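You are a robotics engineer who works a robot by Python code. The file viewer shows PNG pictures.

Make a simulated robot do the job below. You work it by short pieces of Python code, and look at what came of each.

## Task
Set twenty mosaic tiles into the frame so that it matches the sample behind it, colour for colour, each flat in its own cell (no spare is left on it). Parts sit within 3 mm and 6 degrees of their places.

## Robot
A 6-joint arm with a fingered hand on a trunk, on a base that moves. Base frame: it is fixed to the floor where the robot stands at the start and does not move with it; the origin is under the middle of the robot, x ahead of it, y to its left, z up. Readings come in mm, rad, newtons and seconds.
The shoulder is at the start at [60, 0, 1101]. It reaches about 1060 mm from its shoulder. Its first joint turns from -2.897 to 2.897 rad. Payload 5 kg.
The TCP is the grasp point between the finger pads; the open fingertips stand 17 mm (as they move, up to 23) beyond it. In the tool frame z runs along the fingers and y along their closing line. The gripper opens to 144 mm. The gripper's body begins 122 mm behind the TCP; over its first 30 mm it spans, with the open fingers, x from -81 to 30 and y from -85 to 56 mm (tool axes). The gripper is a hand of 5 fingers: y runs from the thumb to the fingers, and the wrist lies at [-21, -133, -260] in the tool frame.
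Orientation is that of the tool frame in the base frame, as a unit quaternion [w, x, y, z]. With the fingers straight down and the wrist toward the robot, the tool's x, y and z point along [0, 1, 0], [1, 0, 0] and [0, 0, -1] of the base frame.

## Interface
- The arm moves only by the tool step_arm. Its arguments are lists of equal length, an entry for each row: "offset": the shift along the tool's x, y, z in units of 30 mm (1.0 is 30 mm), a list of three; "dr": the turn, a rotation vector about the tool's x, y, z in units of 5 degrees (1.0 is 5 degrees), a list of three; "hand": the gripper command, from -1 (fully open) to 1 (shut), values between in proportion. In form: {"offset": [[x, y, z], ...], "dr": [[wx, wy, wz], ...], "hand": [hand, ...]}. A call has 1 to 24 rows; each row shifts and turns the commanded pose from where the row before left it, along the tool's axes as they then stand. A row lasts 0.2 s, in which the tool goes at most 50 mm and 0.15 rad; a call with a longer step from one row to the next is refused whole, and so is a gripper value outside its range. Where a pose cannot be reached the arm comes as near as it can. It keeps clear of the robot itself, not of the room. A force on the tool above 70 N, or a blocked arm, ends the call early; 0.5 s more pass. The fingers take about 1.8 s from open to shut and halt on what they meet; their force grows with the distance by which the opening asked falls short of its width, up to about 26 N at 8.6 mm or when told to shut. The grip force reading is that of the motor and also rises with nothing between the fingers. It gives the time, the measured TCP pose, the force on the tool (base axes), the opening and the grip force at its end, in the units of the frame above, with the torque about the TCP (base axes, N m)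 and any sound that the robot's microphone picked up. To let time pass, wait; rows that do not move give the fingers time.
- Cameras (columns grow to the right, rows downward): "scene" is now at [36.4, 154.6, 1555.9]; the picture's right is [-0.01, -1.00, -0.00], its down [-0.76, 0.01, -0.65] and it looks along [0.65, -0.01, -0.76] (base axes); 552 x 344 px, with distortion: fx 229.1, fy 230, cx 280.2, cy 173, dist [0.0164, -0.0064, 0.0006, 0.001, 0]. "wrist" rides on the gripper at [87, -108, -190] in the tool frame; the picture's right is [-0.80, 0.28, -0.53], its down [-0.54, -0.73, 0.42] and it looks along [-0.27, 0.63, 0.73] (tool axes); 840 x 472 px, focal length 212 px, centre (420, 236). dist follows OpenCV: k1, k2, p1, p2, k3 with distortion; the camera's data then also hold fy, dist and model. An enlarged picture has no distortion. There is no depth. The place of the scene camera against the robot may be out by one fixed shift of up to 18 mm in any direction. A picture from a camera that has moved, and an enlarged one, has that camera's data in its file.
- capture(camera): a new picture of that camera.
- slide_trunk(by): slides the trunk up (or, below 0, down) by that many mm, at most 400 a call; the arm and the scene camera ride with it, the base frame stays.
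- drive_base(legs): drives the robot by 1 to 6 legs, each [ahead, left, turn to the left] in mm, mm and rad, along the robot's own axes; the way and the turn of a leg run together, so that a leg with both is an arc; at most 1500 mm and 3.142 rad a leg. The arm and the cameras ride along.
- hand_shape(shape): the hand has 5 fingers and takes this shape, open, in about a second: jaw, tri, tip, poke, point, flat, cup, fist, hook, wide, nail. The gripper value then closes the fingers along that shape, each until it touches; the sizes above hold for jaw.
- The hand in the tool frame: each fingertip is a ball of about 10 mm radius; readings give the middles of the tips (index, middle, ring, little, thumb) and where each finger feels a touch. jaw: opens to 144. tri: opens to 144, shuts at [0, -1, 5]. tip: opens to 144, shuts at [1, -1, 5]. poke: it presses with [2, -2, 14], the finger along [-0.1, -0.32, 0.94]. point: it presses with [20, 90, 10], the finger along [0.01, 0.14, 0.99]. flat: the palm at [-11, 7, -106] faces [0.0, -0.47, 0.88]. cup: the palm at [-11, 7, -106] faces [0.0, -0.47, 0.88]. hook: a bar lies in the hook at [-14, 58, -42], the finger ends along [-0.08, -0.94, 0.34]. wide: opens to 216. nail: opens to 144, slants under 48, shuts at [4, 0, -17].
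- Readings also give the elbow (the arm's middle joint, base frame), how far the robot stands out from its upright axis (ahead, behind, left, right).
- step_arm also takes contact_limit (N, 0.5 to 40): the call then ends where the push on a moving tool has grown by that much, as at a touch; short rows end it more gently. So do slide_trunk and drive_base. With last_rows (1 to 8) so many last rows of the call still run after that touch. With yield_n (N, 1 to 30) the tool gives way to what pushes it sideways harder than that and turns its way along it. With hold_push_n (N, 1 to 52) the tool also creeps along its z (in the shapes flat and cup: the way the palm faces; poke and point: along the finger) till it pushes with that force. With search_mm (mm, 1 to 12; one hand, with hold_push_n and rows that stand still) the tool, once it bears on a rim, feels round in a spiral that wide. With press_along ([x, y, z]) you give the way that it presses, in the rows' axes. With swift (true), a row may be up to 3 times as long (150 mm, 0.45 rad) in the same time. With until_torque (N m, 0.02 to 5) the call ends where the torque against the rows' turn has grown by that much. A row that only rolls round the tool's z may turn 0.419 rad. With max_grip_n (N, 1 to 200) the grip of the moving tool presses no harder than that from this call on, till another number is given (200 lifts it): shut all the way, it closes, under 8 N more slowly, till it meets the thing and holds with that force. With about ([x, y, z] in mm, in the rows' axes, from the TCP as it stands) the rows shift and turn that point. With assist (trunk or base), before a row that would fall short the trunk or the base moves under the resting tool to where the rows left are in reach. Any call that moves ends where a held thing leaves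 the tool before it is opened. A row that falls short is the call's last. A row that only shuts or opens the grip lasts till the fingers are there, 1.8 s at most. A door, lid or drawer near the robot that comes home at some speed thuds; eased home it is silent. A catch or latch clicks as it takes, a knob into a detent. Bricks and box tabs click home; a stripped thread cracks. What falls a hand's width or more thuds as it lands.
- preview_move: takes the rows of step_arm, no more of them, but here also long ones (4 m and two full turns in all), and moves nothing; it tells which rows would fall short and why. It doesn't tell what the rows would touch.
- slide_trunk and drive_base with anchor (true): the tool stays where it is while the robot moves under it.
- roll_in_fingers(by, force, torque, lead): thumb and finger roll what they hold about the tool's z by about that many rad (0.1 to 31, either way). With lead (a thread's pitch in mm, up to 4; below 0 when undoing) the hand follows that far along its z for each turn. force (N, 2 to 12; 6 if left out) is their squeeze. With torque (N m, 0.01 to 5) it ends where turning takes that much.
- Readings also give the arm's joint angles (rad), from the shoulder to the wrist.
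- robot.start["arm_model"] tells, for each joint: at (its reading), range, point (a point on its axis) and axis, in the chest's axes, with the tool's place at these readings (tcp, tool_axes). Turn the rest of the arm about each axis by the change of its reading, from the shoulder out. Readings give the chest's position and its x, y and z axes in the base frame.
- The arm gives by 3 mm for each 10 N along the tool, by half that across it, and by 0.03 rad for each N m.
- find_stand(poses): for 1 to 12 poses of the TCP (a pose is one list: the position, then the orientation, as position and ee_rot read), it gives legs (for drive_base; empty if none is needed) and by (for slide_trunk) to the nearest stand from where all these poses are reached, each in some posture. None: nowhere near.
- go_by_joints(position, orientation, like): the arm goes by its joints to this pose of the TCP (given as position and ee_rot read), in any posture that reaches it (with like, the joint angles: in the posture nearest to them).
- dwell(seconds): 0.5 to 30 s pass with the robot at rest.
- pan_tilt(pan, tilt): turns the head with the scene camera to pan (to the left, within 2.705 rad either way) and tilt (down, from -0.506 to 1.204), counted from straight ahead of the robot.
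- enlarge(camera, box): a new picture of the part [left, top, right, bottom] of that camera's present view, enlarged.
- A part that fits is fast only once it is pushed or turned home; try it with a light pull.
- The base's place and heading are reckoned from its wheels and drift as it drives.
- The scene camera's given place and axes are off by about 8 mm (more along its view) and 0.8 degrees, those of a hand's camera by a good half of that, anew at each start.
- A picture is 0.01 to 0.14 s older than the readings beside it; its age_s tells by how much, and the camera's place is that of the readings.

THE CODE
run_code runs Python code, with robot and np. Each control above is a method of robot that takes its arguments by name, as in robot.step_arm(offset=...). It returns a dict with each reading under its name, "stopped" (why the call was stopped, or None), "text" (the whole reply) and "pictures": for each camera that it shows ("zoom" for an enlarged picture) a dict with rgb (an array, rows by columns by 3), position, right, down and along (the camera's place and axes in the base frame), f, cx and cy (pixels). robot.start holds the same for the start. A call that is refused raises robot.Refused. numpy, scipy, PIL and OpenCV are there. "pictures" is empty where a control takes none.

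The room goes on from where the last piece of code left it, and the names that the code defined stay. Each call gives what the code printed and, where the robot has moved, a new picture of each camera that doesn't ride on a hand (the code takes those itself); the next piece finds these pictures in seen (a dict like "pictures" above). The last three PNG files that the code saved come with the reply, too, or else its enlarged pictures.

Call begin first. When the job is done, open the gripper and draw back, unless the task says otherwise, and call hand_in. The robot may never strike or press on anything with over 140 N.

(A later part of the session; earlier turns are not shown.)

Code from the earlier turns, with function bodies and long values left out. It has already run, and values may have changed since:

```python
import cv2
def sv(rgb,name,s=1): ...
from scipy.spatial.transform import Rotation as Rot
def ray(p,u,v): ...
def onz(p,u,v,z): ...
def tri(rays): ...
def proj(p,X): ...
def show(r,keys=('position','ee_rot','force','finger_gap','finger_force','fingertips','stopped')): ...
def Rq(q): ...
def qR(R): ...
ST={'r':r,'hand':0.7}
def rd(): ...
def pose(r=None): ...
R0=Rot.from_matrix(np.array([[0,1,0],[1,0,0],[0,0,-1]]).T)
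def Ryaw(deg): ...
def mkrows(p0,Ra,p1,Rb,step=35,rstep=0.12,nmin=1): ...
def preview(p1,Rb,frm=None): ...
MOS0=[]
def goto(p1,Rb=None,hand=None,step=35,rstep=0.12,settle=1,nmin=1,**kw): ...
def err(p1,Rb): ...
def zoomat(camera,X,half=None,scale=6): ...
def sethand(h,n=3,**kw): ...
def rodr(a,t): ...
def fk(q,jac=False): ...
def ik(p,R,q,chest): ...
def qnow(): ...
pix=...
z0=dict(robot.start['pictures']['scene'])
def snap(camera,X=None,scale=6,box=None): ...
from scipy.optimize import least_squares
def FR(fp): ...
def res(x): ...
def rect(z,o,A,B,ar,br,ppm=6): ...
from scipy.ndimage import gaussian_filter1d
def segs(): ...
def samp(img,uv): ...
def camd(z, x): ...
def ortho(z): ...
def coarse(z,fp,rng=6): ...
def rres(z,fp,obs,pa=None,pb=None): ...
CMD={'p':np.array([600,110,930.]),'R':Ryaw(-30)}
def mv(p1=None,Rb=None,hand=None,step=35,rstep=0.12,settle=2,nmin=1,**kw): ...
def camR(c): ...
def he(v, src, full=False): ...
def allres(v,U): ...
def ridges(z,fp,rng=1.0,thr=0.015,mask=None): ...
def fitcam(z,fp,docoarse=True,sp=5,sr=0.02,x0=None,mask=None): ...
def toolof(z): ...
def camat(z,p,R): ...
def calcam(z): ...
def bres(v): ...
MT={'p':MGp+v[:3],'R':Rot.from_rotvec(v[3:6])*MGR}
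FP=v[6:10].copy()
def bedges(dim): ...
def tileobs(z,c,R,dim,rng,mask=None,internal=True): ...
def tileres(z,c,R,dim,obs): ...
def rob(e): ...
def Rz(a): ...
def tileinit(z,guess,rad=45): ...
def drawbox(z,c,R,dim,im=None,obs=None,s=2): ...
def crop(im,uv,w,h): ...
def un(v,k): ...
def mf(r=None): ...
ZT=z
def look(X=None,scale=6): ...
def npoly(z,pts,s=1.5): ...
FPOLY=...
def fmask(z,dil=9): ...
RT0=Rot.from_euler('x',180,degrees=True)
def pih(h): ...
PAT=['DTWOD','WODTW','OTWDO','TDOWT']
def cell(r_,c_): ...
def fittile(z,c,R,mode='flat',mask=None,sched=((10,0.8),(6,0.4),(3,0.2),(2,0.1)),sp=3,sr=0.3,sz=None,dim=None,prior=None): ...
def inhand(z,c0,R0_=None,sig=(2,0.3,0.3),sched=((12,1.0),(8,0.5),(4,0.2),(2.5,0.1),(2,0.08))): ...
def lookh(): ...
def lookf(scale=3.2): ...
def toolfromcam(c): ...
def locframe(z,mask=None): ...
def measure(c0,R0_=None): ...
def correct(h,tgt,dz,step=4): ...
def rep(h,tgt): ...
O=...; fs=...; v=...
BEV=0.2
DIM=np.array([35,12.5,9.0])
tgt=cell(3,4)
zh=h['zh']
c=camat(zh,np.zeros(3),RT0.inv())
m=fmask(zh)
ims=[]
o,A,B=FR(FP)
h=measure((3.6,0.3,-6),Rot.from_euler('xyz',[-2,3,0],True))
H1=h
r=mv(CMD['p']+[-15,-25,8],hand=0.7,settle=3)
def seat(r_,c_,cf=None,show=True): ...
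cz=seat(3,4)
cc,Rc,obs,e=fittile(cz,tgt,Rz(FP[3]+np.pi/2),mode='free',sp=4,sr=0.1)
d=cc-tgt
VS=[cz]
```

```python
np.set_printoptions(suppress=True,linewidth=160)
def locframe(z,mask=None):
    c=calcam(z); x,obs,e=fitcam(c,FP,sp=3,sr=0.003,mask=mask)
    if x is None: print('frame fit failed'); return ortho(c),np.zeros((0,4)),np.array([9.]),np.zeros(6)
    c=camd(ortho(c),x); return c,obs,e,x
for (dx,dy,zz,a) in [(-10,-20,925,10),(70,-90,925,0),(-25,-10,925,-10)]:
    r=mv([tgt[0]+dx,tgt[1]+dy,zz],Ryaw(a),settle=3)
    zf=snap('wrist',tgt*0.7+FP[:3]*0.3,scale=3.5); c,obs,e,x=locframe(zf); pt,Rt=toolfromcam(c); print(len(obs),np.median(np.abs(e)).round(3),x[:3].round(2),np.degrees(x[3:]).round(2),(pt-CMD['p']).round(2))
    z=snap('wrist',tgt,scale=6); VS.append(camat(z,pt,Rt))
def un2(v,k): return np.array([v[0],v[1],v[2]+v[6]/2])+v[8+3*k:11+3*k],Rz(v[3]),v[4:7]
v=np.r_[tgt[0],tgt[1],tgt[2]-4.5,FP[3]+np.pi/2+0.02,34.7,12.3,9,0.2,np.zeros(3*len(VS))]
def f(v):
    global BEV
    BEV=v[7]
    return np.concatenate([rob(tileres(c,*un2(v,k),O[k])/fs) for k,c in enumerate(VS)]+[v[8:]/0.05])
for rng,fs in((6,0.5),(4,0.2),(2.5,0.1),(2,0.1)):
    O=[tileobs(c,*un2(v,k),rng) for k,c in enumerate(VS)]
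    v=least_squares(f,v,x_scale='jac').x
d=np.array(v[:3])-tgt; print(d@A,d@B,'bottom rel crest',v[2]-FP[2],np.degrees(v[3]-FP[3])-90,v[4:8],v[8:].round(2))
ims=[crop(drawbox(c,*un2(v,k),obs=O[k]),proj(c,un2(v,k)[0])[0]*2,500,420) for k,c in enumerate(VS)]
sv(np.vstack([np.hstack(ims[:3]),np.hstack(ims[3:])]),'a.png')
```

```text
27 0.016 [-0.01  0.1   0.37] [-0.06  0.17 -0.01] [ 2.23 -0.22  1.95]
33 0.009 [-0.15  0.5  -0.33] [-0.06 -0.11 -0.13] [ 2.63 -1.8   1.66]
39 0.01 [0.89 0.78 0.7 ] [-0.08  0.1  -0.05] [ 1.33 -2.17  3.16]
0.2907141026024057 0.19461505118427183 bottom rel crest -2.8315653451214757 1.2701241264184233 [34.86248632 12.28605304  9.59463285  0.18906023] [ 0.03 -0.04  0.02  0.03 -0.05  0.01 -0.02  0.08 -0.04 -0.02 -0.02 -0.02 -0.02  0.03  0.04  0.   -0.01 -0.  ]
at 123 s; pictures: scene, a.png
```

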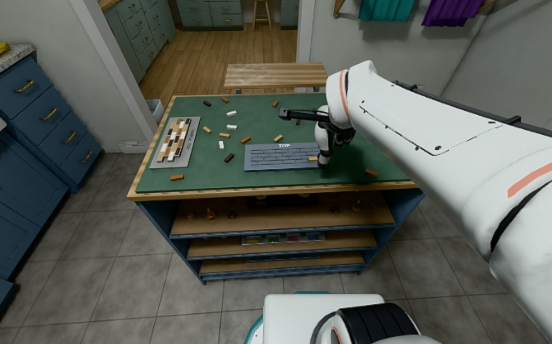

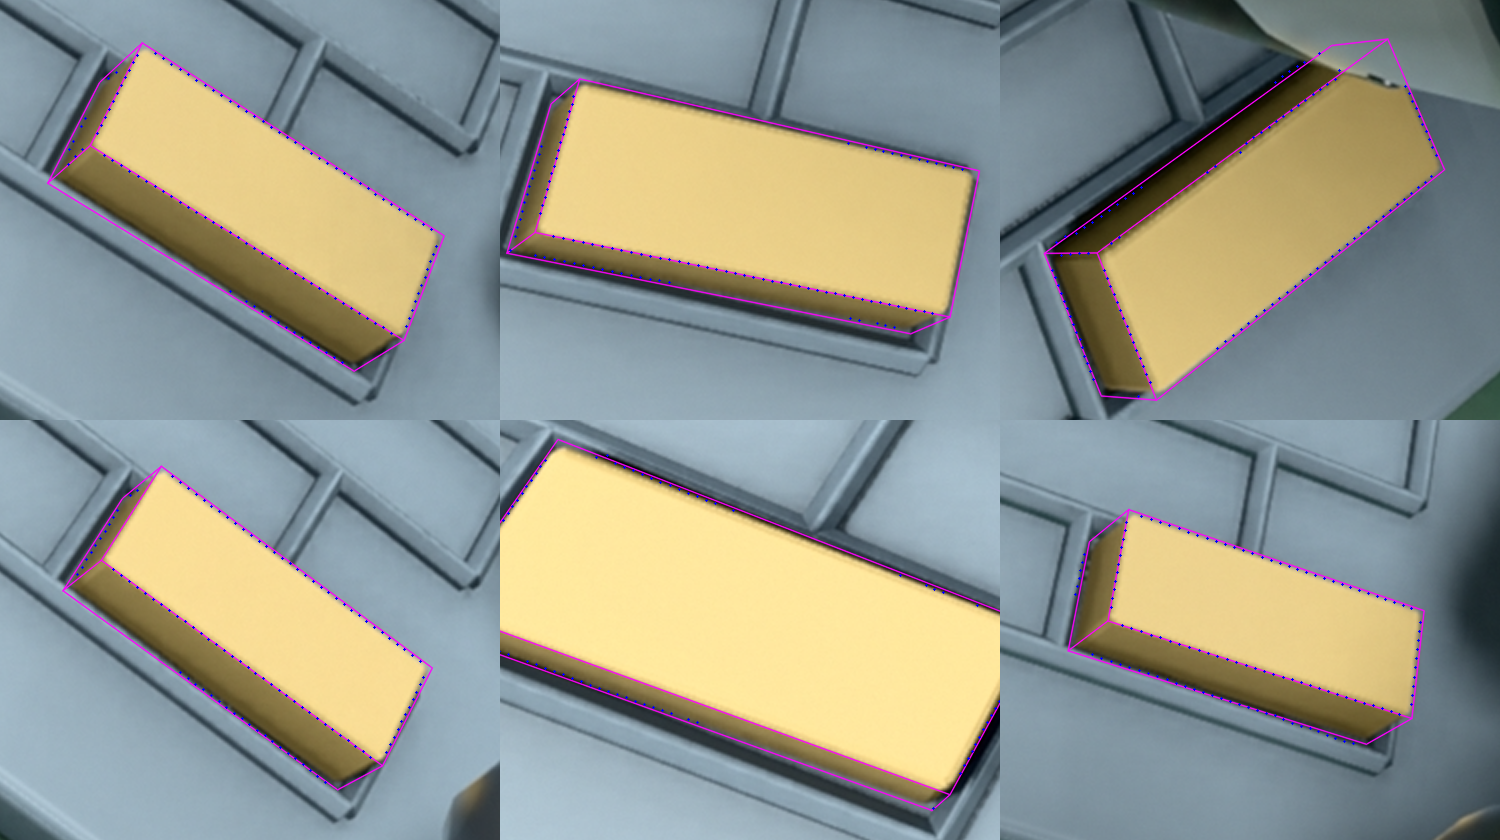

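```python
BEV=0.2; DIM=np.array([34.8,12.35,9.0]); RIBH=2.2
MT['p']=MT['p']+np.array([0,0,1.3]); FP[2]-=1.3; ZM=872.05
def shifted(z,d): c=dict(z); c['position']=np.array(z['position'])+d; return c
SD=np.array([-3.5,-6.5,6.5])
big=np.zeros((560*2,960*2,3),np.uint8)
for z in MOS0:
    im=rect(shifted(z,SD),np.array([0,0,ZM+4.5]),np.array([0,-1.,0]),np.array([1.,0,0]),(-620,340),(390,950),2); m=im.sum(2)>0; m=cv2.erode(m.astype(np.uint8),np.ones((5,5)))>0; big[m]=im[m]
TL=[]
for k,v in pix.items():
    for u in v:
        g=onz(shifted(z0,SD),*u,ZM+4.5)[:2]
        best=None
        for z in MOS0:
            zz=shifted(z,SD); uv=proj(zz,np.r_[g,ZM])[0]; mg=min(uv[0],552-uv[0],uv[1],347-uv[1])
            if best is None or mg>best[0]: best=(mg,zz)
        b=tileinit(best[1],g,30)
        if b is None: print('none',k,g); continue
        cc,Rc,obs,e=fittile(ortho(best[1]),np.r_[b[1],ZM+4.5],Rz(b[2]),sched=((5,1.5),(3,0.7),(2,0.4)),sz=0.1)
        a=np.degrees(Rc.as_euler('xyz')[2]); ya=(a-90+90)%180-90
        TL.append(dict(col=k,xy=cc[:2],yaw=ya,id=len(TL),used=False))
        u_=(int((620-cc[1])*2),int((950-cc[0])*2)); cv2.putText(big,'%d%s %d'%(len(TL)-1,k,ya),(u_[0]+25,u_[1]-20),0,0.8,(255,255,0),2)
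sv(big,'a.png',0.8)
def reach(xy,yaw,dz,zs=(868,930)):
    ch=np.array([1,0,1100+dz]); q,ok,s=ik([600,100,930],Ryaw(0),np.array([-0.1,-0.17,2.08,-0.29,0.68,0]),ch); smin=9
    for t in np.linspace(0,1,8)[1:]:
        q,ok,s=ik([600+(xy[0]-600)*t,100+(xy[1]-100)*t,930],Ryaw(yaw*t),q,ch); smin=min(smin,s)
        if not ok: return 0
    q,ok,s=ik([*xy,866],Ryaw(yaw),q,ch)
    return int(min(smin,s)*30) if ok else 0
for t in TL:
    alt=t['yaw']-180*np.sign(t['yaw'])
    print(t['id'],t['col'],t['xy'].round(0),round(t['yaw']),[reach(t['xy'],t['yaw'],dz) for dz in(0,-100,-166,-240)],round(alt),[reach(t['xy'],alt,dz) for dz in(0,-100,-166,-240)])
```

```text
0 D [835. 433.] -39 [0, 0, 0, 0] 141 [0, 0, 0, 0]
1 D [778.   6.] -49 [3, 6, 8, 7] 131 [0, 0, 0, 0]
2 D [719.  78.] 77 [2, 5, 7, 6] -103 [4, 5, 3, 0]
3 D [701.  -3.] -89 [4, 6, 7, 6] 91 [2, 5, 6, 3]
4 D [ 746. -250.] 44 [2, 5, 4, 0] -136 [0, 0, 0, 0]
5 D [534. 305.] 59 [2, 5, 7, 9] -121 [5, 4, 0, 0]
6 O [861. 366.] -51 [0, 0, 0, 0] 129 [0, 0, 0, 0]
7 O [831. 162.] 69 [2, 1, 0, 0] -111 [0, 0, 0, 0]
8 O [ 753. -135.] -78 [3, 6, 7, 5] 102 [0, 0, 0, 0]
9 O [617. 261.] 44 [2, 5, 7, 9] -136 [2, 0, 0, 0]
10 O [455. 444.] 13 [3, 5, 7, 9] -167 [5, 0, 0, 0]
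11 O [ 469. -123.] -29 [0, 3, 5, 6] 151 [0, 0, 0, 0]
12 W [767. 328.] 27 [2, 5, 7, 6] -153 [0, 0, 0, 0]
13 W [685. 316.] -10 [3, 6, 7, 8] 170 [0, 0, 0, 0]
14 W [590. 338.] -74 [4, 7, 5, 3] 106 [2, 5, 7, 7]
15 W [ 893. -168.] -36 [3, 4, 2, 0] 144 [0, 0, 0, 0]
16 W [ 831. -196.] 27 [2, 5, 3, 0] -153 [0, 0, 0, 0]
17 W [ 569. -252.] 49 [2, 5, 7, 9] -131 [4, 7, 8, 6]
18 T [670. 401.] -43 [4, 6, 5, 2] 137 [0, 0, 0, 0]
19 T [640. 335.] -14 [3, 6, 7, 8] 166 [0, 0, 0, 0]
20 T [700. 207.] 5 [2, 5, 7, 9] -175 [0, 0, 0, 0]
21 T [623. 151.] 48 [2, 5, 7, 9] -132 [5, 3, 0, 0]
22 T [ 771. -187.] -90 [4, 6, 5, 1] 90 [0, 0, 0, 0]
at 123 s; pictures: a.png
```

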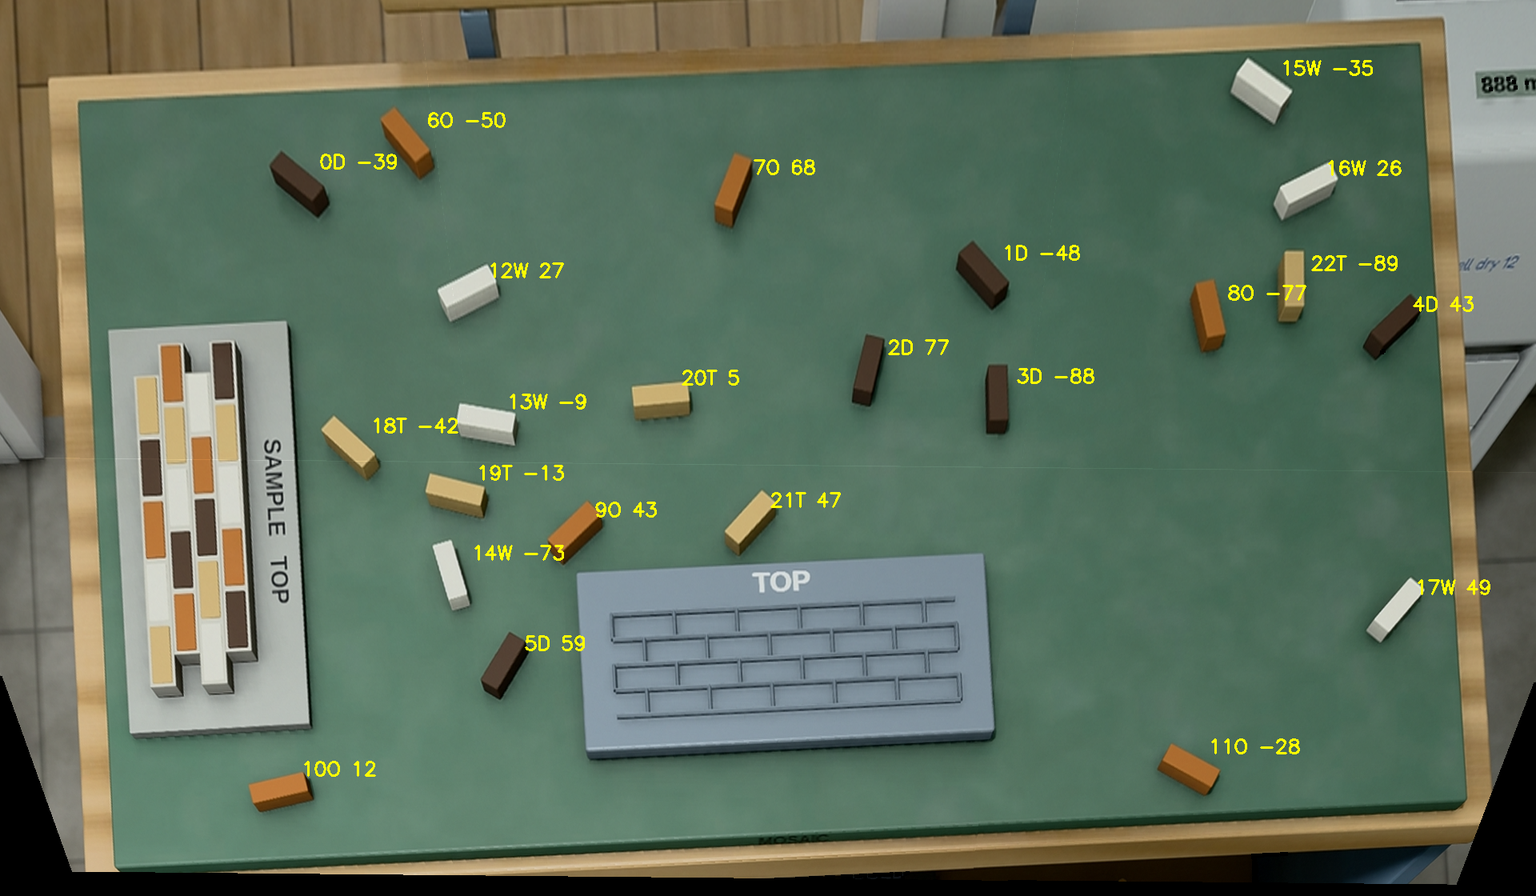

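```python
TL[20]['used']=True; PLACED={(3,4):20}
OPOLY=[npoly(ZT,[(555,410),(565,385),(610,355),(650,343),(700,350),(745,385),(765,440),(770,590),(860,590),(860,900),(470,900),(490,680),(545,590)]),
       npoly(ZT,[(667,125),(668,180),(700,212),(760,213),(810,190),(850,120),(930,0),(950,-100),(770,-100),(720,20)])]
def fmask(z,dil=9,polys=None):
    m=np.zeros(z['rgb'].shape[:2],np.uint8)
    for P in (polys or FPOLY): cv2.fillPoly(m,[np.round(P*z['f']+[z['cx'],z['cy']]).astype(np.int32)],1)
    return cv2.dilate(m,cv2.getStructuringElement(cv2.MORPH_ELLIPSE,(dil,dil)))
GRIP=np.array([-1.5,-0.7,-5.5])
SAFE=935
def chk(r):
    p,R=pose(r); d=np.linalg.norm(p-CMD['p']); a=np.degrees((R*CMD['R'].inv()).magnitude())
    if r['stopped'] or d>7 or a>2.5: raise RuntimeError('off %s %.1f %.1f'%(r['stopped'],d,a))
def travel(p,R,step=30,rstep=0.1,zs=None):
    zs=zs or SAFE; p=np.array(p,float)
    if CMD['p'][2]<zs-1: chk(mv([*CMD['p'][:2],zs],step=15,settle=0 if False else 1))
    chk(mv([p[0],p[1],max(zs,p[2])],R,step=step,rstep=rstep,settle=1))
    if p[2]<zs: chk(mv(p,R,step=15,settle=2))
def near180(a,ref): return ref+(a-ref+90)%180-90
def tyaw(Rc): ax=Rc.apply([1,0,0]); return np.degrees(np.arctan2(ax[1],ax[0]))-90
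IM=[]
def prelook(t,off=(28,14)):
    R=Ryaw(t['yaw']); g=np.r_[t['xy'],ZM+4.5]
    p=g-R.apply([off[0],off[1],0]); p[2]=ZM+45
    if ST['hand']!=0.7: sethand(0.7)
    travel(p,R)
    z=snap('wrist',g); c=calcam(z); b=tileinit(c,t['xy'],32)
    c0=np.r_[b[1],ZM+4.5] if b is not None and b[0]<14 else g
    cc,Rc,obs,e=fittile(c,c0,Rz(np.radians(t['yaw']+90)),sched=((16,1.5),(12,1),(8,0.5),(4,0.2),(2,0.1)),sz=1.0,mask=fmask(z,polys=OPOLY))
    pt,Rt=toolof(z); t['xy']=cc[:2]; t['yaw']=near180(tyaw(Rc),t['yaw']); t['off']=pt-CMD['p']; t['Roff']=Rt*CMD['R'].inv()
    print('tile',t['id'],t['col'],cc.round(1),round(t['yaw'],1),len(obs),np.median(np.abs(e)).round(3),'inl',np.mean(np.abs(e)<0.2).round(2),'tool-cmd',t['off'].round(1),'rgb',None if b is None else b[3])
    IM.append(crop(drawbox(c,cc,Rc,DIM,obs=obs),proj(c,cc)[0]*2,520,400))
    return len(obs)>60 and np.mean(np.abs(e)<0.2)>0.85
def relook(t,keep=True):
    z=lookh(); c=calcam(z); pt,Rt=toolof(z)
    cc,Rc,obs,e=fittile(c,np.r_[t['xy'],ZM+4.5],Rz(np.radians(t['yaw']+90)),sched=((12,1),(8,0.5),(4,0.2),(2,0.1)),sz=0.5,mask=fmask(z,polys=OPOLY))
    rel=Rt.inv().apply(cc-pt); dy=near180(tyaw(Rc)-tyaw(Rt),0)
    print(' rel',rel.round(2),'dyaw',round(dy,1),'tool z',pt[2].round(2),'cmd z',CMD['p'][2].round(2),'tile z',cc[2].round(2),len(obs),np.median(np.abs(e)).round(3),'inl',np.mean(np.abs(e)<0.2).round(2),'F',mf())
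    if keep: IM.append(crop(drawbox(c,cc,Rc,DIM,obs=obs),proj(c,cc)[0]*2,520,400))
    return rel,dy,pt,Rt
def sheet(name='a.png',n=3):
    global IM
    ims=IM+[np.zeros_like(IM[0])]*(-len(IM)%n)
    sv(np.vstack([np.hstack(ims[i:i+n]) for i in range(0,len(ims),n)]),name); IM=[]
def approach(t):
    R=t['Roff'].inv()*Ryaw(t['yaw']); R=Rz(np.radians(tyaw(R)))*R0 if False else R
    p=np.r_[t['xy'],ZM+4.5]-Ryaw(t['yaw']).apply(GRIP)-t['off']
    chk(mv(p+[0,0,22],R,step=15,settle=0+1)); chk(mv(p+[0,0,7],R,step=5,settle=3))
    rel,dy,pt,Rt=relook(t,False)
    zerr=0.5*(rel[2]-GRIP[2])+0.5*(pt[2]-(ZM+4.5+GRIP[2]))   # how far above the grip height
    Rn=Rz(np.radians(dy))*CMD['R']; d=Rt.apply([rel[0]-GRIP[0],rel[1]-GRIP[1],0]); d[2]=0
    chk(mv(CMD['p']+d+[0,0,-zerr+0.3],Rn,step=2.5,settle=3))
    return relook(t)
t=TL[13]; ok=prelook(t); print(ok)
if ok: rel,dy,pt,Rt=approach(t)
sheet()
```

```text
tile 13 W [679.5 313.4 876.6] -9.2 138 0.023 inl 0.99 tool-cmd [-0.2  0.4  2.1] rgb [207. 211. 194.]
True
 rel [-1.63 -1.14  0.9 ] dyaw 0.2 tool z 878.44 cmd z 875.92 tile z 877.55 95 0.015 inl 1.0 F [0.12 0.08 0.07]
 rel [-1.06 -0.11 -5.38] dyaw 0.2 tool z 872.11 cmd z 869.33 tile z 877.49 99 0.013 inl 0.98 F [0.02 0.36 0.28]
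at 132 s; pictures: scene, a.png
```

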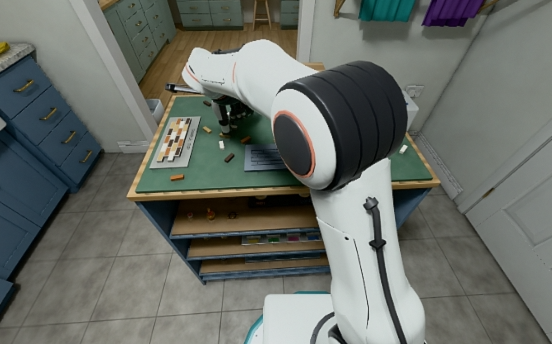

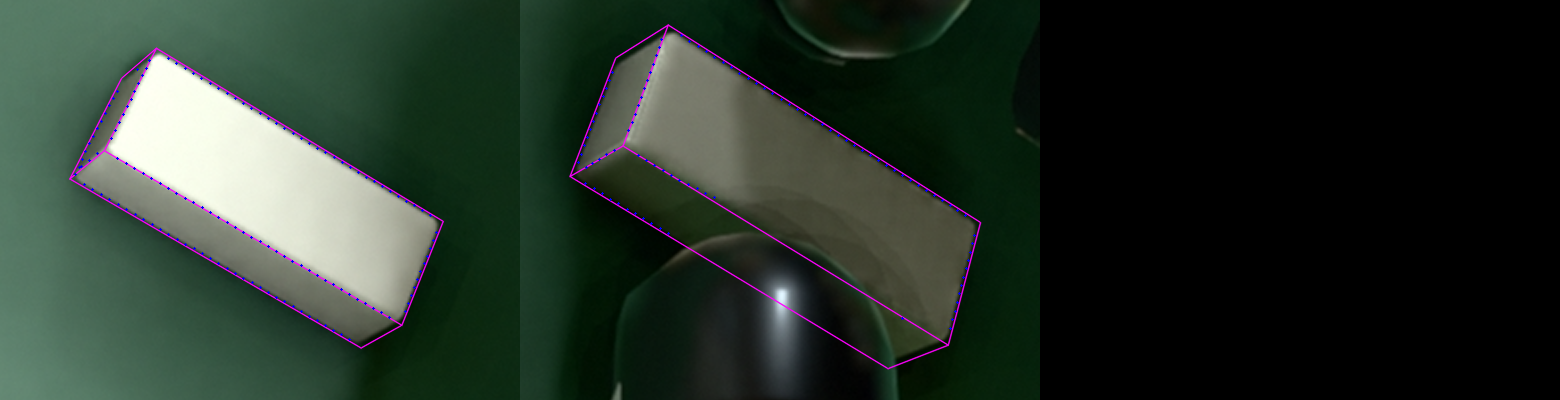

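```python
z1=CMD['p'][2]
for dz in (3.5,4.5,5.5,6.5,7.5):
    r=mv([*CMD['p'][:2],z1-dz],step=2,settle=3); print(dz,r['position'][2],mf(),r.get('touch'))
    if mf()[2]>2.5: break
relook(t,False)
r=mv([*CMD['p'][:2],z1+3],step=3,settle=1); r=mv([*CMD['p'][:2],z1],step=1.5,settle=3)
rel,dy,pt,Rt=relook(t,False)
```

```text
3.5 869.4 [-0.01 -0.4   2.41] [None, None, None, None, [1.4, -40.4, -11.7]]
4.5 868.9 [ 0.65 -0.5   4.07] [None, None, None, None, [1.1, -41.6, -13.0]]
 rel [-0.92 -0.07 -8.52] dyaw 0.1 tool z 869.16 cmd z 864.83 tile z 877.68 102 0.013 inl 0.97 F [ 0.65 -0.5   4.07]
 rel [-0.21 -0.06 -5.32] dyaw 0.2 tool z 872.39 cmd z 869.33 tile z 877.71 99 0.015 inl 0.99 F [ 0.13 -0.08 -0.13]
at 136 s; pictures: scene, 263_zoom.png, 266_zoom.png
```

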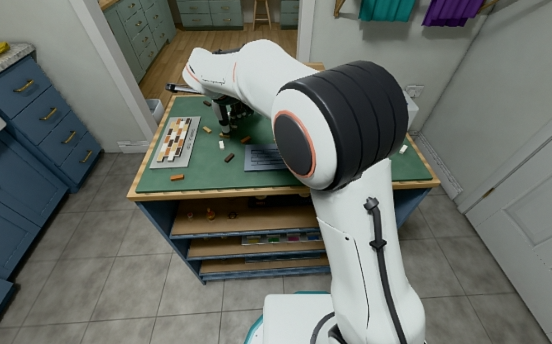

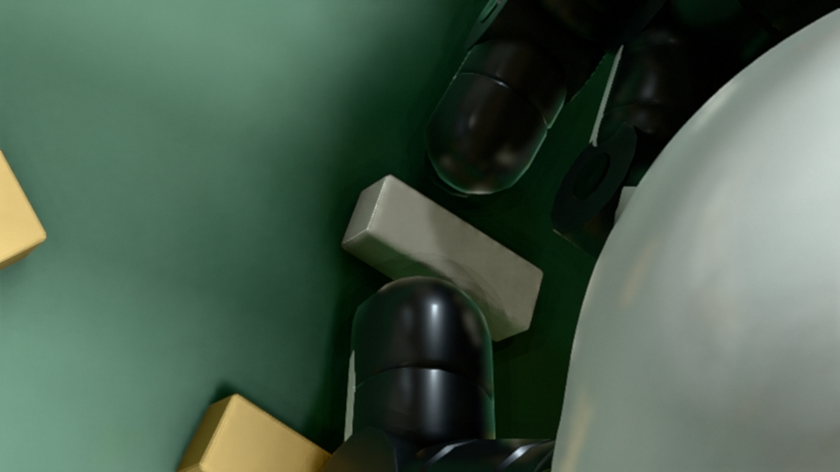

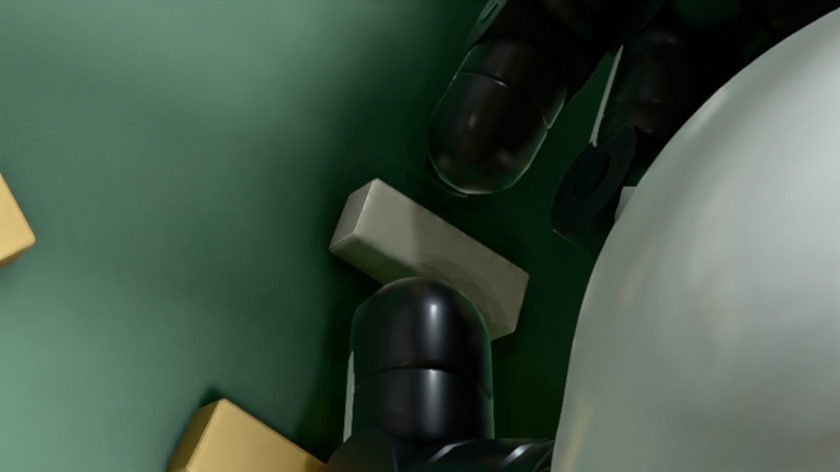

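```python
def grasp(rel,N=5):
    r=sethand(1.0,n=3,max_grip_n=N); r=sethand(1.0,n=3)
    print(' grip',r['finger_gap'],r['finger_force'],r.get('touch'))
    r=mv(CMD['p']+[0,0,12],step=4,settle=0); r=mv(CMD['p']+[0,0,28],step=10,settle=3)
    h=inhand2(lookh(),np.array([rel[0],GRIP[1],rel[2]])); pih(h); IM.append(h['im']); print(' held',r['finger_gap'],r['finger_force'],r.get('touch'))
    return h
def inhand2(z,c0,R0_=None,sig=(2,0.35,0.35)):
    c=camat(z,np.zeros(3),RT0.inv()); m=fmask(z); best=None
    prior=(RT0.inv().apply(c0),np.array(sig,float))
    starts=[R0_ or Rot.identity(),Rot.from_euler('z',4,True),Rot.from_euler('z',-4,True)]
    for Rs in starts:
        cc,Rc,obs,e=fittile(c,prior[0],Rs,mask=m,sched=((12,1.0),(8,0.5)),prior=(prior[0],prior[1]*[1,3,1]))
        cc,Rc,obs,e=fittile(c,cc,Rc,mode='free',mask=m,sched=((9,0.7),(6,0.4),(4,0.2),(3,0.12),(3,0.1)),sr=0.08,prior=prior)
        sc=np.sum(np.abs(e)<0.15)
        if best is None or sc>best[0]+2: best=(sc,cc,Rc,obs,e)
    sc,cc,Rc,obs,e=best
    im=crop(drawbox(c,cc,Rc,DIM,obs=obs),proj(c,cc)[0]*2,520,400)
    return dict(c=RT0.apply(cc),R=RT0*Rc,Rl=Rc,eul=Rc.as_euler('xyz',True),n=len(obs),e=np.median(np.abs(e)),inl=np.mean(np.abs(e)<0.2),im=im,edges=len(set(obs[:,0])))
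r=mv(CMD['p']+Rt.apply([1.0,0.4,0]),settle=3); rel,dy,pt,Rt=relook(t,False)
h=grasp(rel); C0=np.array([rel[0],GRIP[1],rel[2]])
tgt=cell(3,3)
Rt=Ryaw(np.degrees(FP[3])-h['eul'][2]); pp=tgt-Rt.apply(h['c'])+[0,0,14]
travel(pp,Rt,step=22,rstep=0.07,zs=920)
def measure(c0,R0_=None):
    zh=lookh(); h=inhand2(zh,c0,R0_); zf=lookf(); c,obs,e,x=locframe(zf); pt,Rt=toolfromcam(c)
    h['pt'],h['Rt']=pt,Rt; h['pos']=pt+Rt.apply(h['c']); h['Rw']=Rt*h['R']; h['yaw']=tyaw(h['Rw'])
    h['zf']=zf;h['cf']=c;h['zh']=zh; h['nf']=len(obs); h['ef']=np.median(np.abs(e))
    pih(h); print(' frame fit',len(obs),np.median(np.abs(e)).round(3),x[:3].round(2),'tool-cmd',(pt-CMD['p']).round(2),np.degrees((Rt*CMD['R'].inv()).as_rotvec()).round(2))
    return h
h=measure(C0,h['Rl']); rep(h,tgt); IM.append(h['im'])
correct(h,tgt,6); h=measure(C0,h['Rl']); rep(h,tgt); IM.append(h['im'])
sheet()
```

```text
rel [-1.1   0.1  -5.69] dyaw 0.1 tool z 871.33 cmd z 869.32 tile z 877.02 97 0.011 inl 1.0 F [ 0.22  0.13 -0.19]
 grip 5.3 5.2 [[-0.1, 5.8, -7.6], None, None, None, [-0.5, -7.0, -8.0]]
in hand [-1.27 -1.65 -5.28] rpy [0.3 1.8 4.6] 76 0.04 0.87
 held 5.1 5.0 [[-1.1, 4.5, -7.2], None, None, None, [-1.2, -7.5, -8.2]]
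in hand [-1.09 -1.62 -5.22] rpy [-4.4  3.9  3.8] 64 0.044 0.98
 frame fit 39 0.016 [1.24 0.82 0.45] tool-cmd [ 0.25 -1.02  1.82] [-0.2   0.31  0.08]
 err a,b,z [ 0.84  0.26 15.77] yaw -0.71 F [ 0.42  0.11 -0.11]
in hand [-1.18 -1.5  -5.07] rpy [-4.7  4.   3.8] 64 0.035 0.98
 frame fit 36 0.015 [0.04 1.3  0.11] tool-cmd [ 0.59 -1.09  1.27] [-0.31  0.31  0.35]
 err a,b,z [0.19 0.46 5.31] yaw 0.33 F [-0.06 -0.4  -0.28]
at 149 s; pictures: scene, a.png
```

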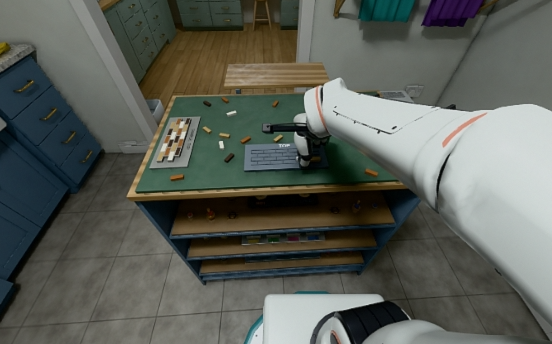

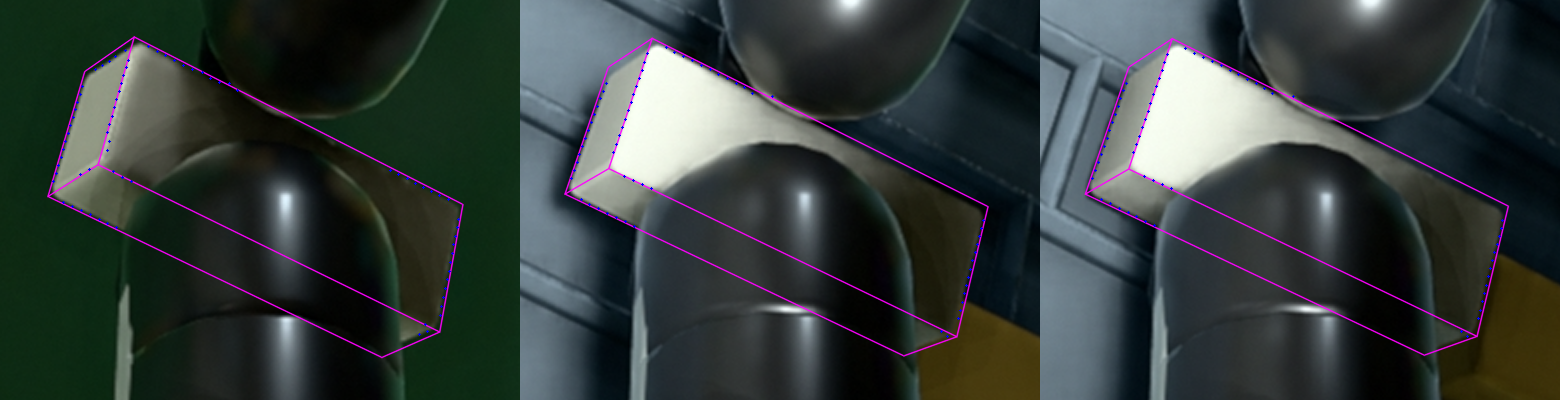

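```python
def tileobs(z,c,R,dim,rng,mask=None,internal=True):
    rgb=z['rgb'].astype(np.float32); out=[]; cam=R.inv().apply(z['position']-c); cuv=proj(z,c)[0]
    ch=[(rgb[...,k]+6)**0.35*50 for k in range(3)]
    mk=None if mask is None else mask.astype(np.float32)
    for k,(a,b,n1,n2) in enumerate(bedges(dim)):
        m=(a+b)/2; v=cam-m; v/=np.linalg.norm(v); v1,v2=v@n1,v@n2
        if v1<0 and v2<0: continue
        inter=v1>0 and v2>0
        if inter and (min(v1,v2)<0.15 or not internal): continue
        L=np.linalg.norm(b-a); ua,ub=proj(z,c+R.apply([a,b])); lp=np.linalg.norm(ub-ua)
        if lp<12: continue
        d=(ub-ua)/lp; n=np.array([-d[1],d[0]])
        if n@((ua+ub)/2-cuv)<0: n=-n
        ss=np.linspace(1.3/L,1-1.3/L,max(3,int(lp/4)))
        P=proj(z,c+R.apply(a+np.outer(ss,b-a))); t=np.arange(-rng-4,rng+4.01,0.25)
        if not inter: P=P-n*1.0
        uv=P[:,None,None,:]+t[None,:,None,None]*n+np.array([-2,-1,0,1,2])[None,None,:,None]*d
        pr=np.stack([samp(cc,uv).mean(2) for cc in ch],-1)
        bad=np.isnan(pr).any((1,2))
        if mk is not None: bad|=np.nan_to_num(samp(mk,P[:,None,:]+np.array([-3,0,3])[None,:,None]*n),nan=1).max(1)>0.1
        G=gaussian_filter1d(np.nan_to_num(pr),3.5,axis=1,order=1)*4; gm=G.mean(2)
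        SC=np.abs(gm) if inter else np.sqrt((gm*0.6)**2+((G-gm[...,None])**2).sum(2))
        mm=np.where(np.abs(t)<=rng)[0]
        for j in range(len(ss)):
            if bad[j]: continue
            sc=SC[j]; kk=mm[sc[mm].argmax()]
            if kk in(mm[0],mm[-1]) or sc[kk]<1.2: continue
            tt=t[kk]+0.25*0.5*(sc[kk-1]-sc[kk+1])/(sc[kk-1]-2*sc[kk]+sc[kk+1]-1e-9)
            out.append((k,*(P[j]+tt*n),inter,*n))
    return np.array(out,float).reshape(-1,6)
def fittile(z,c,R,mode='flat',mask=None,sched=((10,0.8),(6,0.4),(3,0.2),(2,0.1)),sp=3,sr=0.3,sz=None,dim=None,prior=None,level=None):
    dim=DIM if dim is None else dim
    x=np.zeros(6); W=np.array([1/sp,1/sp,1/(sz or sp),*( [1e3,1e3] if mode=='flat' else [1/sr,1/sr]),1/0.3])
    def un(x): return c+x[:3],Rot.from_rotvec(x[3:])*R
    def pr(x):
        w=x*W
        if prior is not None: w[:3]=(c+x[:3]-prior[0])/prior[1]
        if mode!='flat': w[3:5]=un(x)[1].apply([0,0,1])[:2]/sr
        return w
    for rng,fs in sched:
        obs=tileobs(z,*un(x),dim,rng,mask)
        if len(obs)<6: return (*un(x),obs,np.array([9.]))
        k=obs[:,0].astype(int); cnt=np.bincount(k,minlength=12)[k]; w=1/np.sqrt(cnt+2)*1.5   # each edge counts about once
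        f_=np.where(obs[:,3]>0,max(fs,0.3),fs)
        s=least_squares(lambda x:np.r_[rob(tileres(z,*un(x),dim,obs)/f_)*w*max(1,fs/0.15)**0.5,pr(x)],x,x_scale=[1,1,1,.03,.03,.03]); x=s.x
    e=tileres(z,*un(x),dim,obs)
    return (*un(x),obs,e)
def inhand2(z,c0,R0_=None,sig=(2,0.7,0.35)):
    c=camat(z,np.zeros(3),RT0.inv()); m=fmask(z); best=None
    prior=(RT0.inv().apply(c0),np.array(sig,float))
    starts=[R0_ or Rot.identity(),Rot.from_euler('z',4,True),Rot.from_euler('z',-3,True)]
    for Rs in starts:
        cc,Rc,obs,e=fittile(c,prior[0],Rs,mask=m,sched=((12,1.0),(8,0.5)),prior=(prior[0],prior[1]*[1,2,1]))
        cc,Rc,obs,e=fittile(c,cc,Rc,mode='free',mask=m,sched=((9,0.7),(6,0.4),(4,0.2),(3,0.12),(3,0.1)),sr=0.06,prior=prior)
        sc=np.sum(np.abs(e)<0.15)
        if best is None or sc>best[0]+2: best=(sc,cc,Rc,obs,e)
    sc,cc,Rc,obs,e=best
    im=crop(drawbox(c,cc,Rc,DIM,obs=obs),proj(c,cc)[0]*2,520,400)
    return dict(c=RT0.apply(cc),R=RT0*Rc,Rl=Rc,eul=Rc.as_euler('xyz',True),n=len(obs),e=np.median(np.abs(e)),inl=np.mean(np.abs(e)<0.25),im=im,edges=len(set(obs[:,0])))
C0=np.array([-1.2,-1.3,-5.6])
h=measure(C0); rep(h,tgt); IM.append(h['im'])
hh=inhand2(h['zh'],C0,sig=(3,3,3)); pih(hh); IM.append(hh['im'])
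hh=inhand2(H1['zh'],(4,-0.3,-5.7),sig=(3,3,3)); pih(hh); IM.append(hh['im'])
sheet()
```

```text
in hand [-1.07 -1.89 -5.38] rpy [-3.9  3.   3.5] 100 0.046 0.87
 frame fit 36 0.014 [0.09 1.29 0.13] tool-cmd [ 0.59 -1.1   1.27] [-0.3   0.32  0.35]
 err a,b,z [0.05 0.08 5.62] yaw 0.06 F [-0.06 -0.4  -0.28]
in hand [-1.43 -1.42 -4.56] rpy [-3.2  4.2  2.9] 100 0.022 0.86
in hand [ 3.91  0.61 -4.38] rpy [0.1 0.5 0.5] 101 0.038 0.9
at 149 s; pictures: a.png
```

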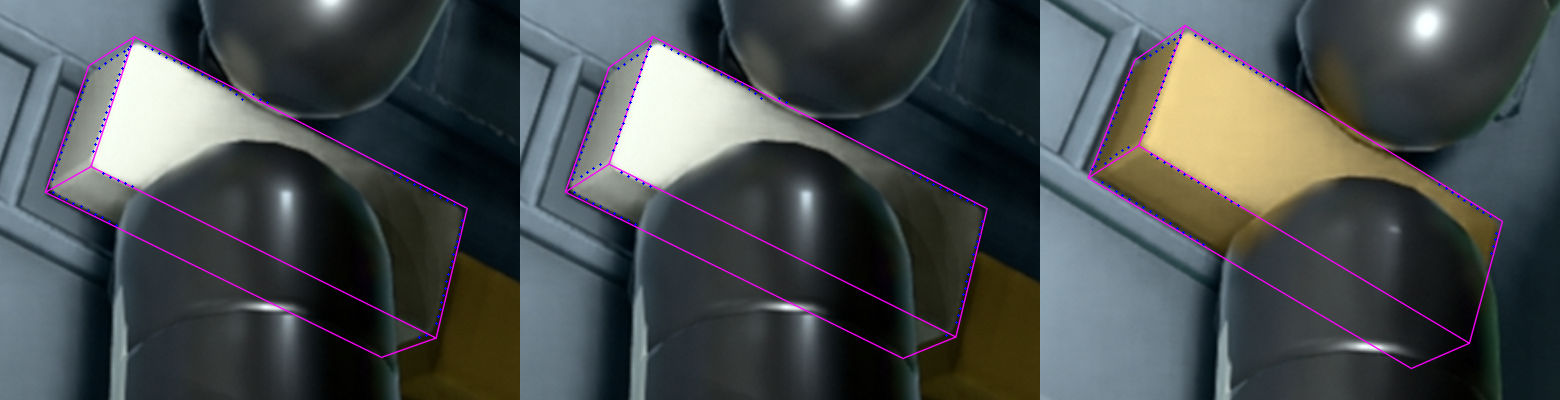

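```python
correct(h,tgt,3.5,step=2); h=measure(C0,h['Rl']); rep(h,tgt); IM.append(h['im'])
def release(hv=0.84):
    r=sethand(hv,n=4); print(' open',r['finger_gap'],mf(),r.get('touch'))
    return r
release(); zr=lookh(); IM.append(crop(cv2.resize(zr['rgb'],None,fx=2,fy=2),(860,430),520,400))
def seatfit(cz,r_,c_,mask=None):
    tgt=cell(r_,c_); R1=Rz(FP[3]+np.pi/2); o,A,B=FR(FP)
    cc,Rc,obs,e=fittile(cz,tgt,R1,mode='free',sr=0.1,prior=(tgt,np.array([3,3,0.5])),mask=mask,sched=((8,0.6),(5,0.3),(3,0.15),(2.5,0.1)))
    d=cc-tgt; eu=(R1.inv()*Rc).as_euler('xyz',True)
    print(' seat',(r_,c_),np.round([d@A,d@B,d[2]],2),'rpy',eu.round(1),len(obs),np.median(np.abs(e)).round(3))
    return crop(drawbox(cz,cc,Rc,DIM,obs=obs),proj(cz,cc)[0]*2,520,400)
r=mv(CMD['p']+[0,0,10],step=4,settle=0); r=mv(CMD['p']+[-12,-28,8],hand=0.7,step=15,settle=3)
cz=seat(3,3); IM.append(seatfit(cz,3,3)); sheet(); sv(cz['rgb'],'b.png',1.4)
```

```text
in hand [-0.87 -1.76 -5.41] rpy [-5.2  0.1  3.6] 99 0.089 0.78
 frame fit 36 0.015 [1.41 0.74 0.93] tool-cmd [ 0.8  -1.73  2.01] [-0.23  0.4   0.41]
 err a,b,z [0.46 0.32 4.26] yaw 0.09 F [ 0.06 -0.14  0.1 ]
 open 12.6 [0.16 0.22 0.07] None
 seat (3, 3) [ 0.44 -0.07  0.07] rpy [1.1 0.5 0.7] 182 0.102
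at 155 s; pictures: scene, a.png, b.png
```

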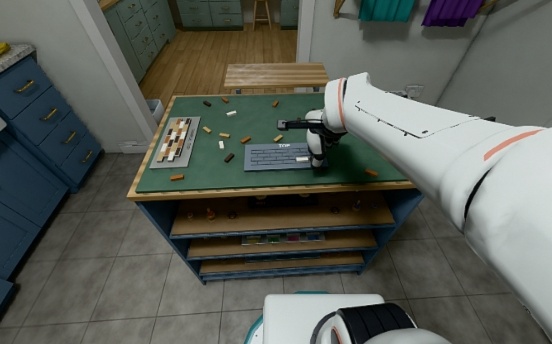

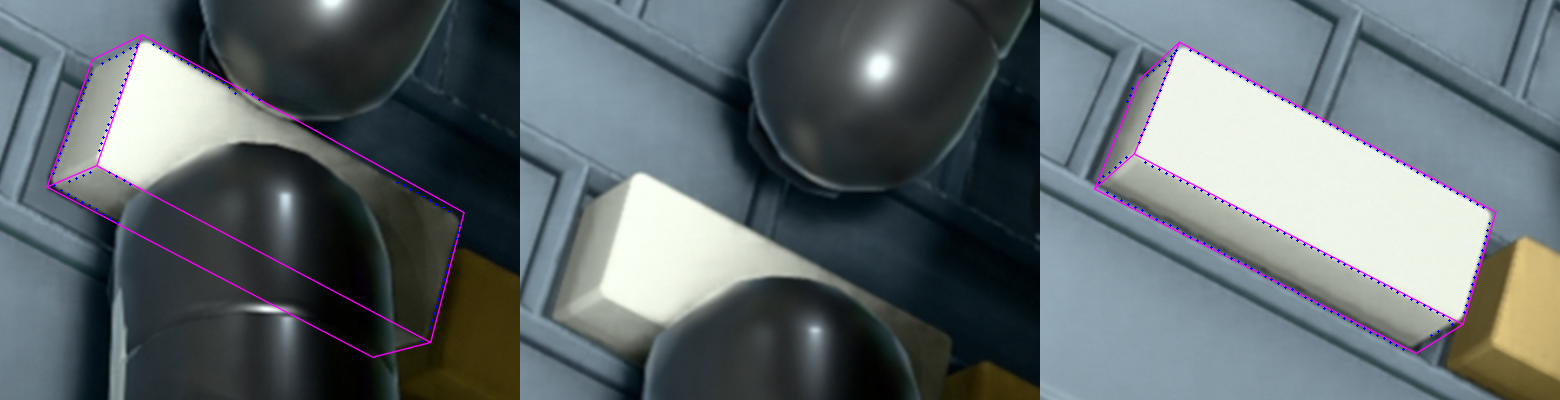

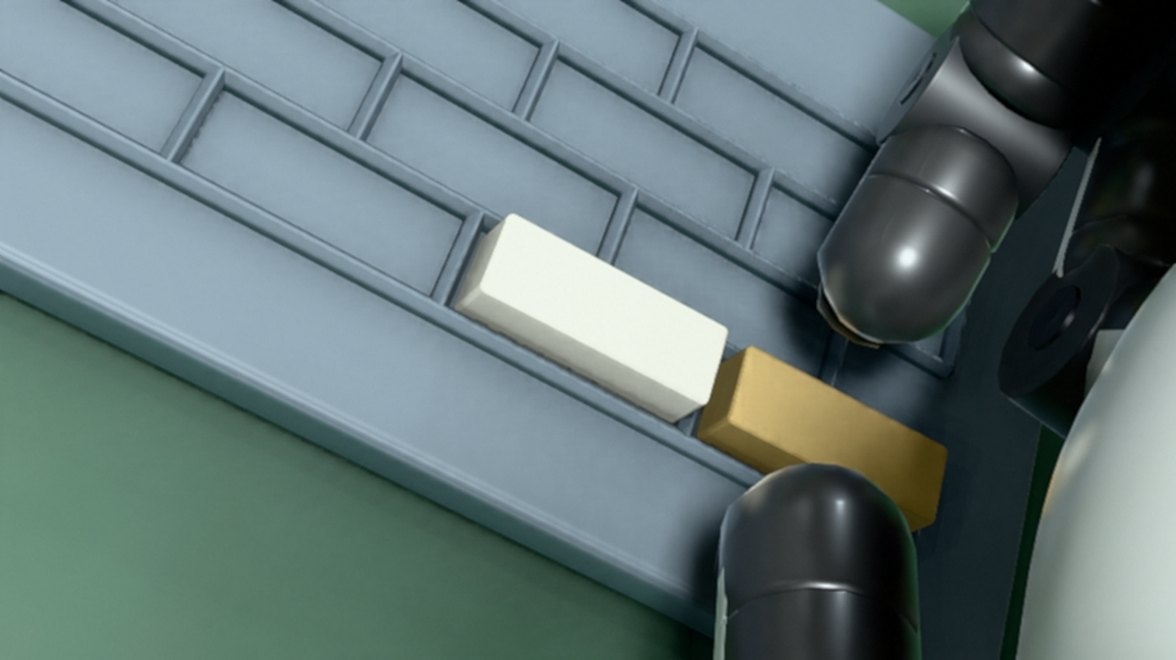

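```python
TL[13]['used']=True; PLACED[(3,3)]=13
GRIP=np.array([-1.6,-1.2,-5.5])
LOG=[]
def do_pick(t):
    ok=prelook(t)
    if not ok: raise RuntimeError('prelook doubtful')
    IM.pop()
    rel,dy,pt,Rt=approach(t)
    for k in range(3):
        zrel=0.65*rel[2]+0.35*(pt[2]-(ZM+4.5+0.4))
        d=np.array([rel[0]-GRIP[0],rel[1]-GRIP[1],0]); ez=zrel-GRIP[2]
        if abs(d[0])<0.7 and abs(d[1])<1.3 and -0.7<ez<0.4 and abs(dy)<3: break
        IM.pop(); dd=Rt.apply(d); dd[2]=-ez
        chk(mv(CMD['p']+dd,Rz(np.radians(dy))*CMD['R'],step=2,settle=3)); rel,dy,pt,Rt=relook(t)
    zrel=0.65*rel[2]+0.35*(pt[2]-(ZM+4.5+0.4))
    r=sethand(1.0,n=3,max_grip_n=5); r=sethand(1.0,n=3)
    print(' grip',r['finger_gap'],r['finger_force'],r.get('touch'),mf())
    r=mv(CMD['p']+[0,0,12],step=4,settle=0); r=mv(CMD['p']+[0,0,28],step=10,settle=3)
    C0=np.array([rel[0],-1.6,zrel]); h=inhand2(lookh(),C0); pih(h); IM.append(h['im']); print(' held',r['finger_gap'],r['finger_force'],r.get('touch'))
    t['used']=True
    if not r.get('touch') or r['finger_gap']<3: raise RuntimeError('not held')
    return h,C0
def hover(h,C0,r_,c_):
    tgt=cell(r_,c_)
    Rt=Ryaw(np.degrees(FP[3])-np.clip(h['eul'][2],-7,7)); pp=tgt-Rt.apply(h['c'])+[0,0,15]
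    travel(pp,Rt,step=22,rstep=0.07,zs=922)
    h=measure(C0,h['Rl']); rep(h,tgt); sane(h,5)
    chk(correct(h,tgt,8)); h=measure(C0,h['Rl']); rep(h,tgt); sane(h,2.5)
    return h
def sane(h,lim):
    if h['n']<50 or h['inl']<0.65 or h['nf']<10 or h['ef']>0.06 or np.abs(h['err'][:2]).max()>lim or np.abs(h['eul'][:2]).max()>10:
        IM.append(h['im']); sv(h['zf']['rgb'],'b.png',1.4); raise RuntimeError('measure doubtful')
def lower(h,C0,r_,c_,dz):
    tgt=cell(r_,c_)
    for k in range(4):
        chk(correct(h,tgt,dz,step=2)); h=measure(C0,h['Rl']); rep(h,tgt); sane(h,2)
        if np.abs(h['err'][:2]).max()<0.5 and abs(h['dyaw'])<1.2 and h['err'][2]<dz+0.8: break
        if mf()[2]>1.2: print('contact',ST['r'].get('touch')); break
    IM.append(h['im']); return h
def finish(t,r_,c_):
    release(); PLACED[(r_,c_)]=t['id']
    r=mv(CMD['p']+[0,0,10],step=4,settle=0); r=mv(CMD['p']+[-12,-28,8],hand=0.7,step=15,settle=3)
    cz=seat(r_,c_); IM.append(seatfit(cz,r_,c_)); return cz
def cycle(i,r_,c_,dz=3.0):
    global h,C0,t
    t=TL[i]; assert t['col']==PAT[r_][c_] and not t['used'] and (r_,c_) not in PLACED
    h,C0=do_pick(t); h=hover(h,C0,r_,c_); h=lower(h,C0,r_,c_,dz)
    if np.abs(h['err'][:2]).max()>0.9 or abs(h['dyaw'])>2.5: raise RuntimeError('not aligned')
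    return finish(t,r_,c_)
def run(jobs,**kw):
    try:
        for j in jobs: print('=====',j); cz=cycle(*j,**kw); sv(cz['rgb'],'c.png',1.2)
    except Exception as ex: print('HALT',repr(ex))
    if IM: sheet(n=4)
run([(9,3,2)])
```

```text
===== (9, 3, 2)
tile 9 O [614.4 258.5 875.6] 44.5 181 0.046 inl 0.97 tool-cmd [ 0.2 -0.7  1.4] rgb [214. 139.  66.]
 rel [-1.51 -1.07  1.82] dyaw -0.2 tool z 878.22 cmd z 876.68 tile z 876.4 123 0.04 inl 0.94 F [-0.09 -0.29  0.02]
 rel [-1.33 -2.09 -4.36] dyaw -0.0 tool z 871.99 cmd z 869.73 tile z 876.36 125 0.05 inl 0.97 F [0.14 0.07 1.99]
 rel [-1.04 -1.09 -4.08] dyaw 0.1 tool z 872.38 cmd z 868.8 tile z 876.47 131 0.05 inl 0.92 F [1.61 0.33 4.84]
 rel [-1.47 -1.05 -3.84] dyaw 0.4 tool z 872.59 cmd z 867.55 tile z 876.43 129 0.057 inl 0.87 F [2.48 1.7  6.19]
HALT RuntimeError('off None 8.3 0.5')
at 166 s; pictures: scene, 311_zoom.png, 313_zoom.png, 315_zoom.png
```

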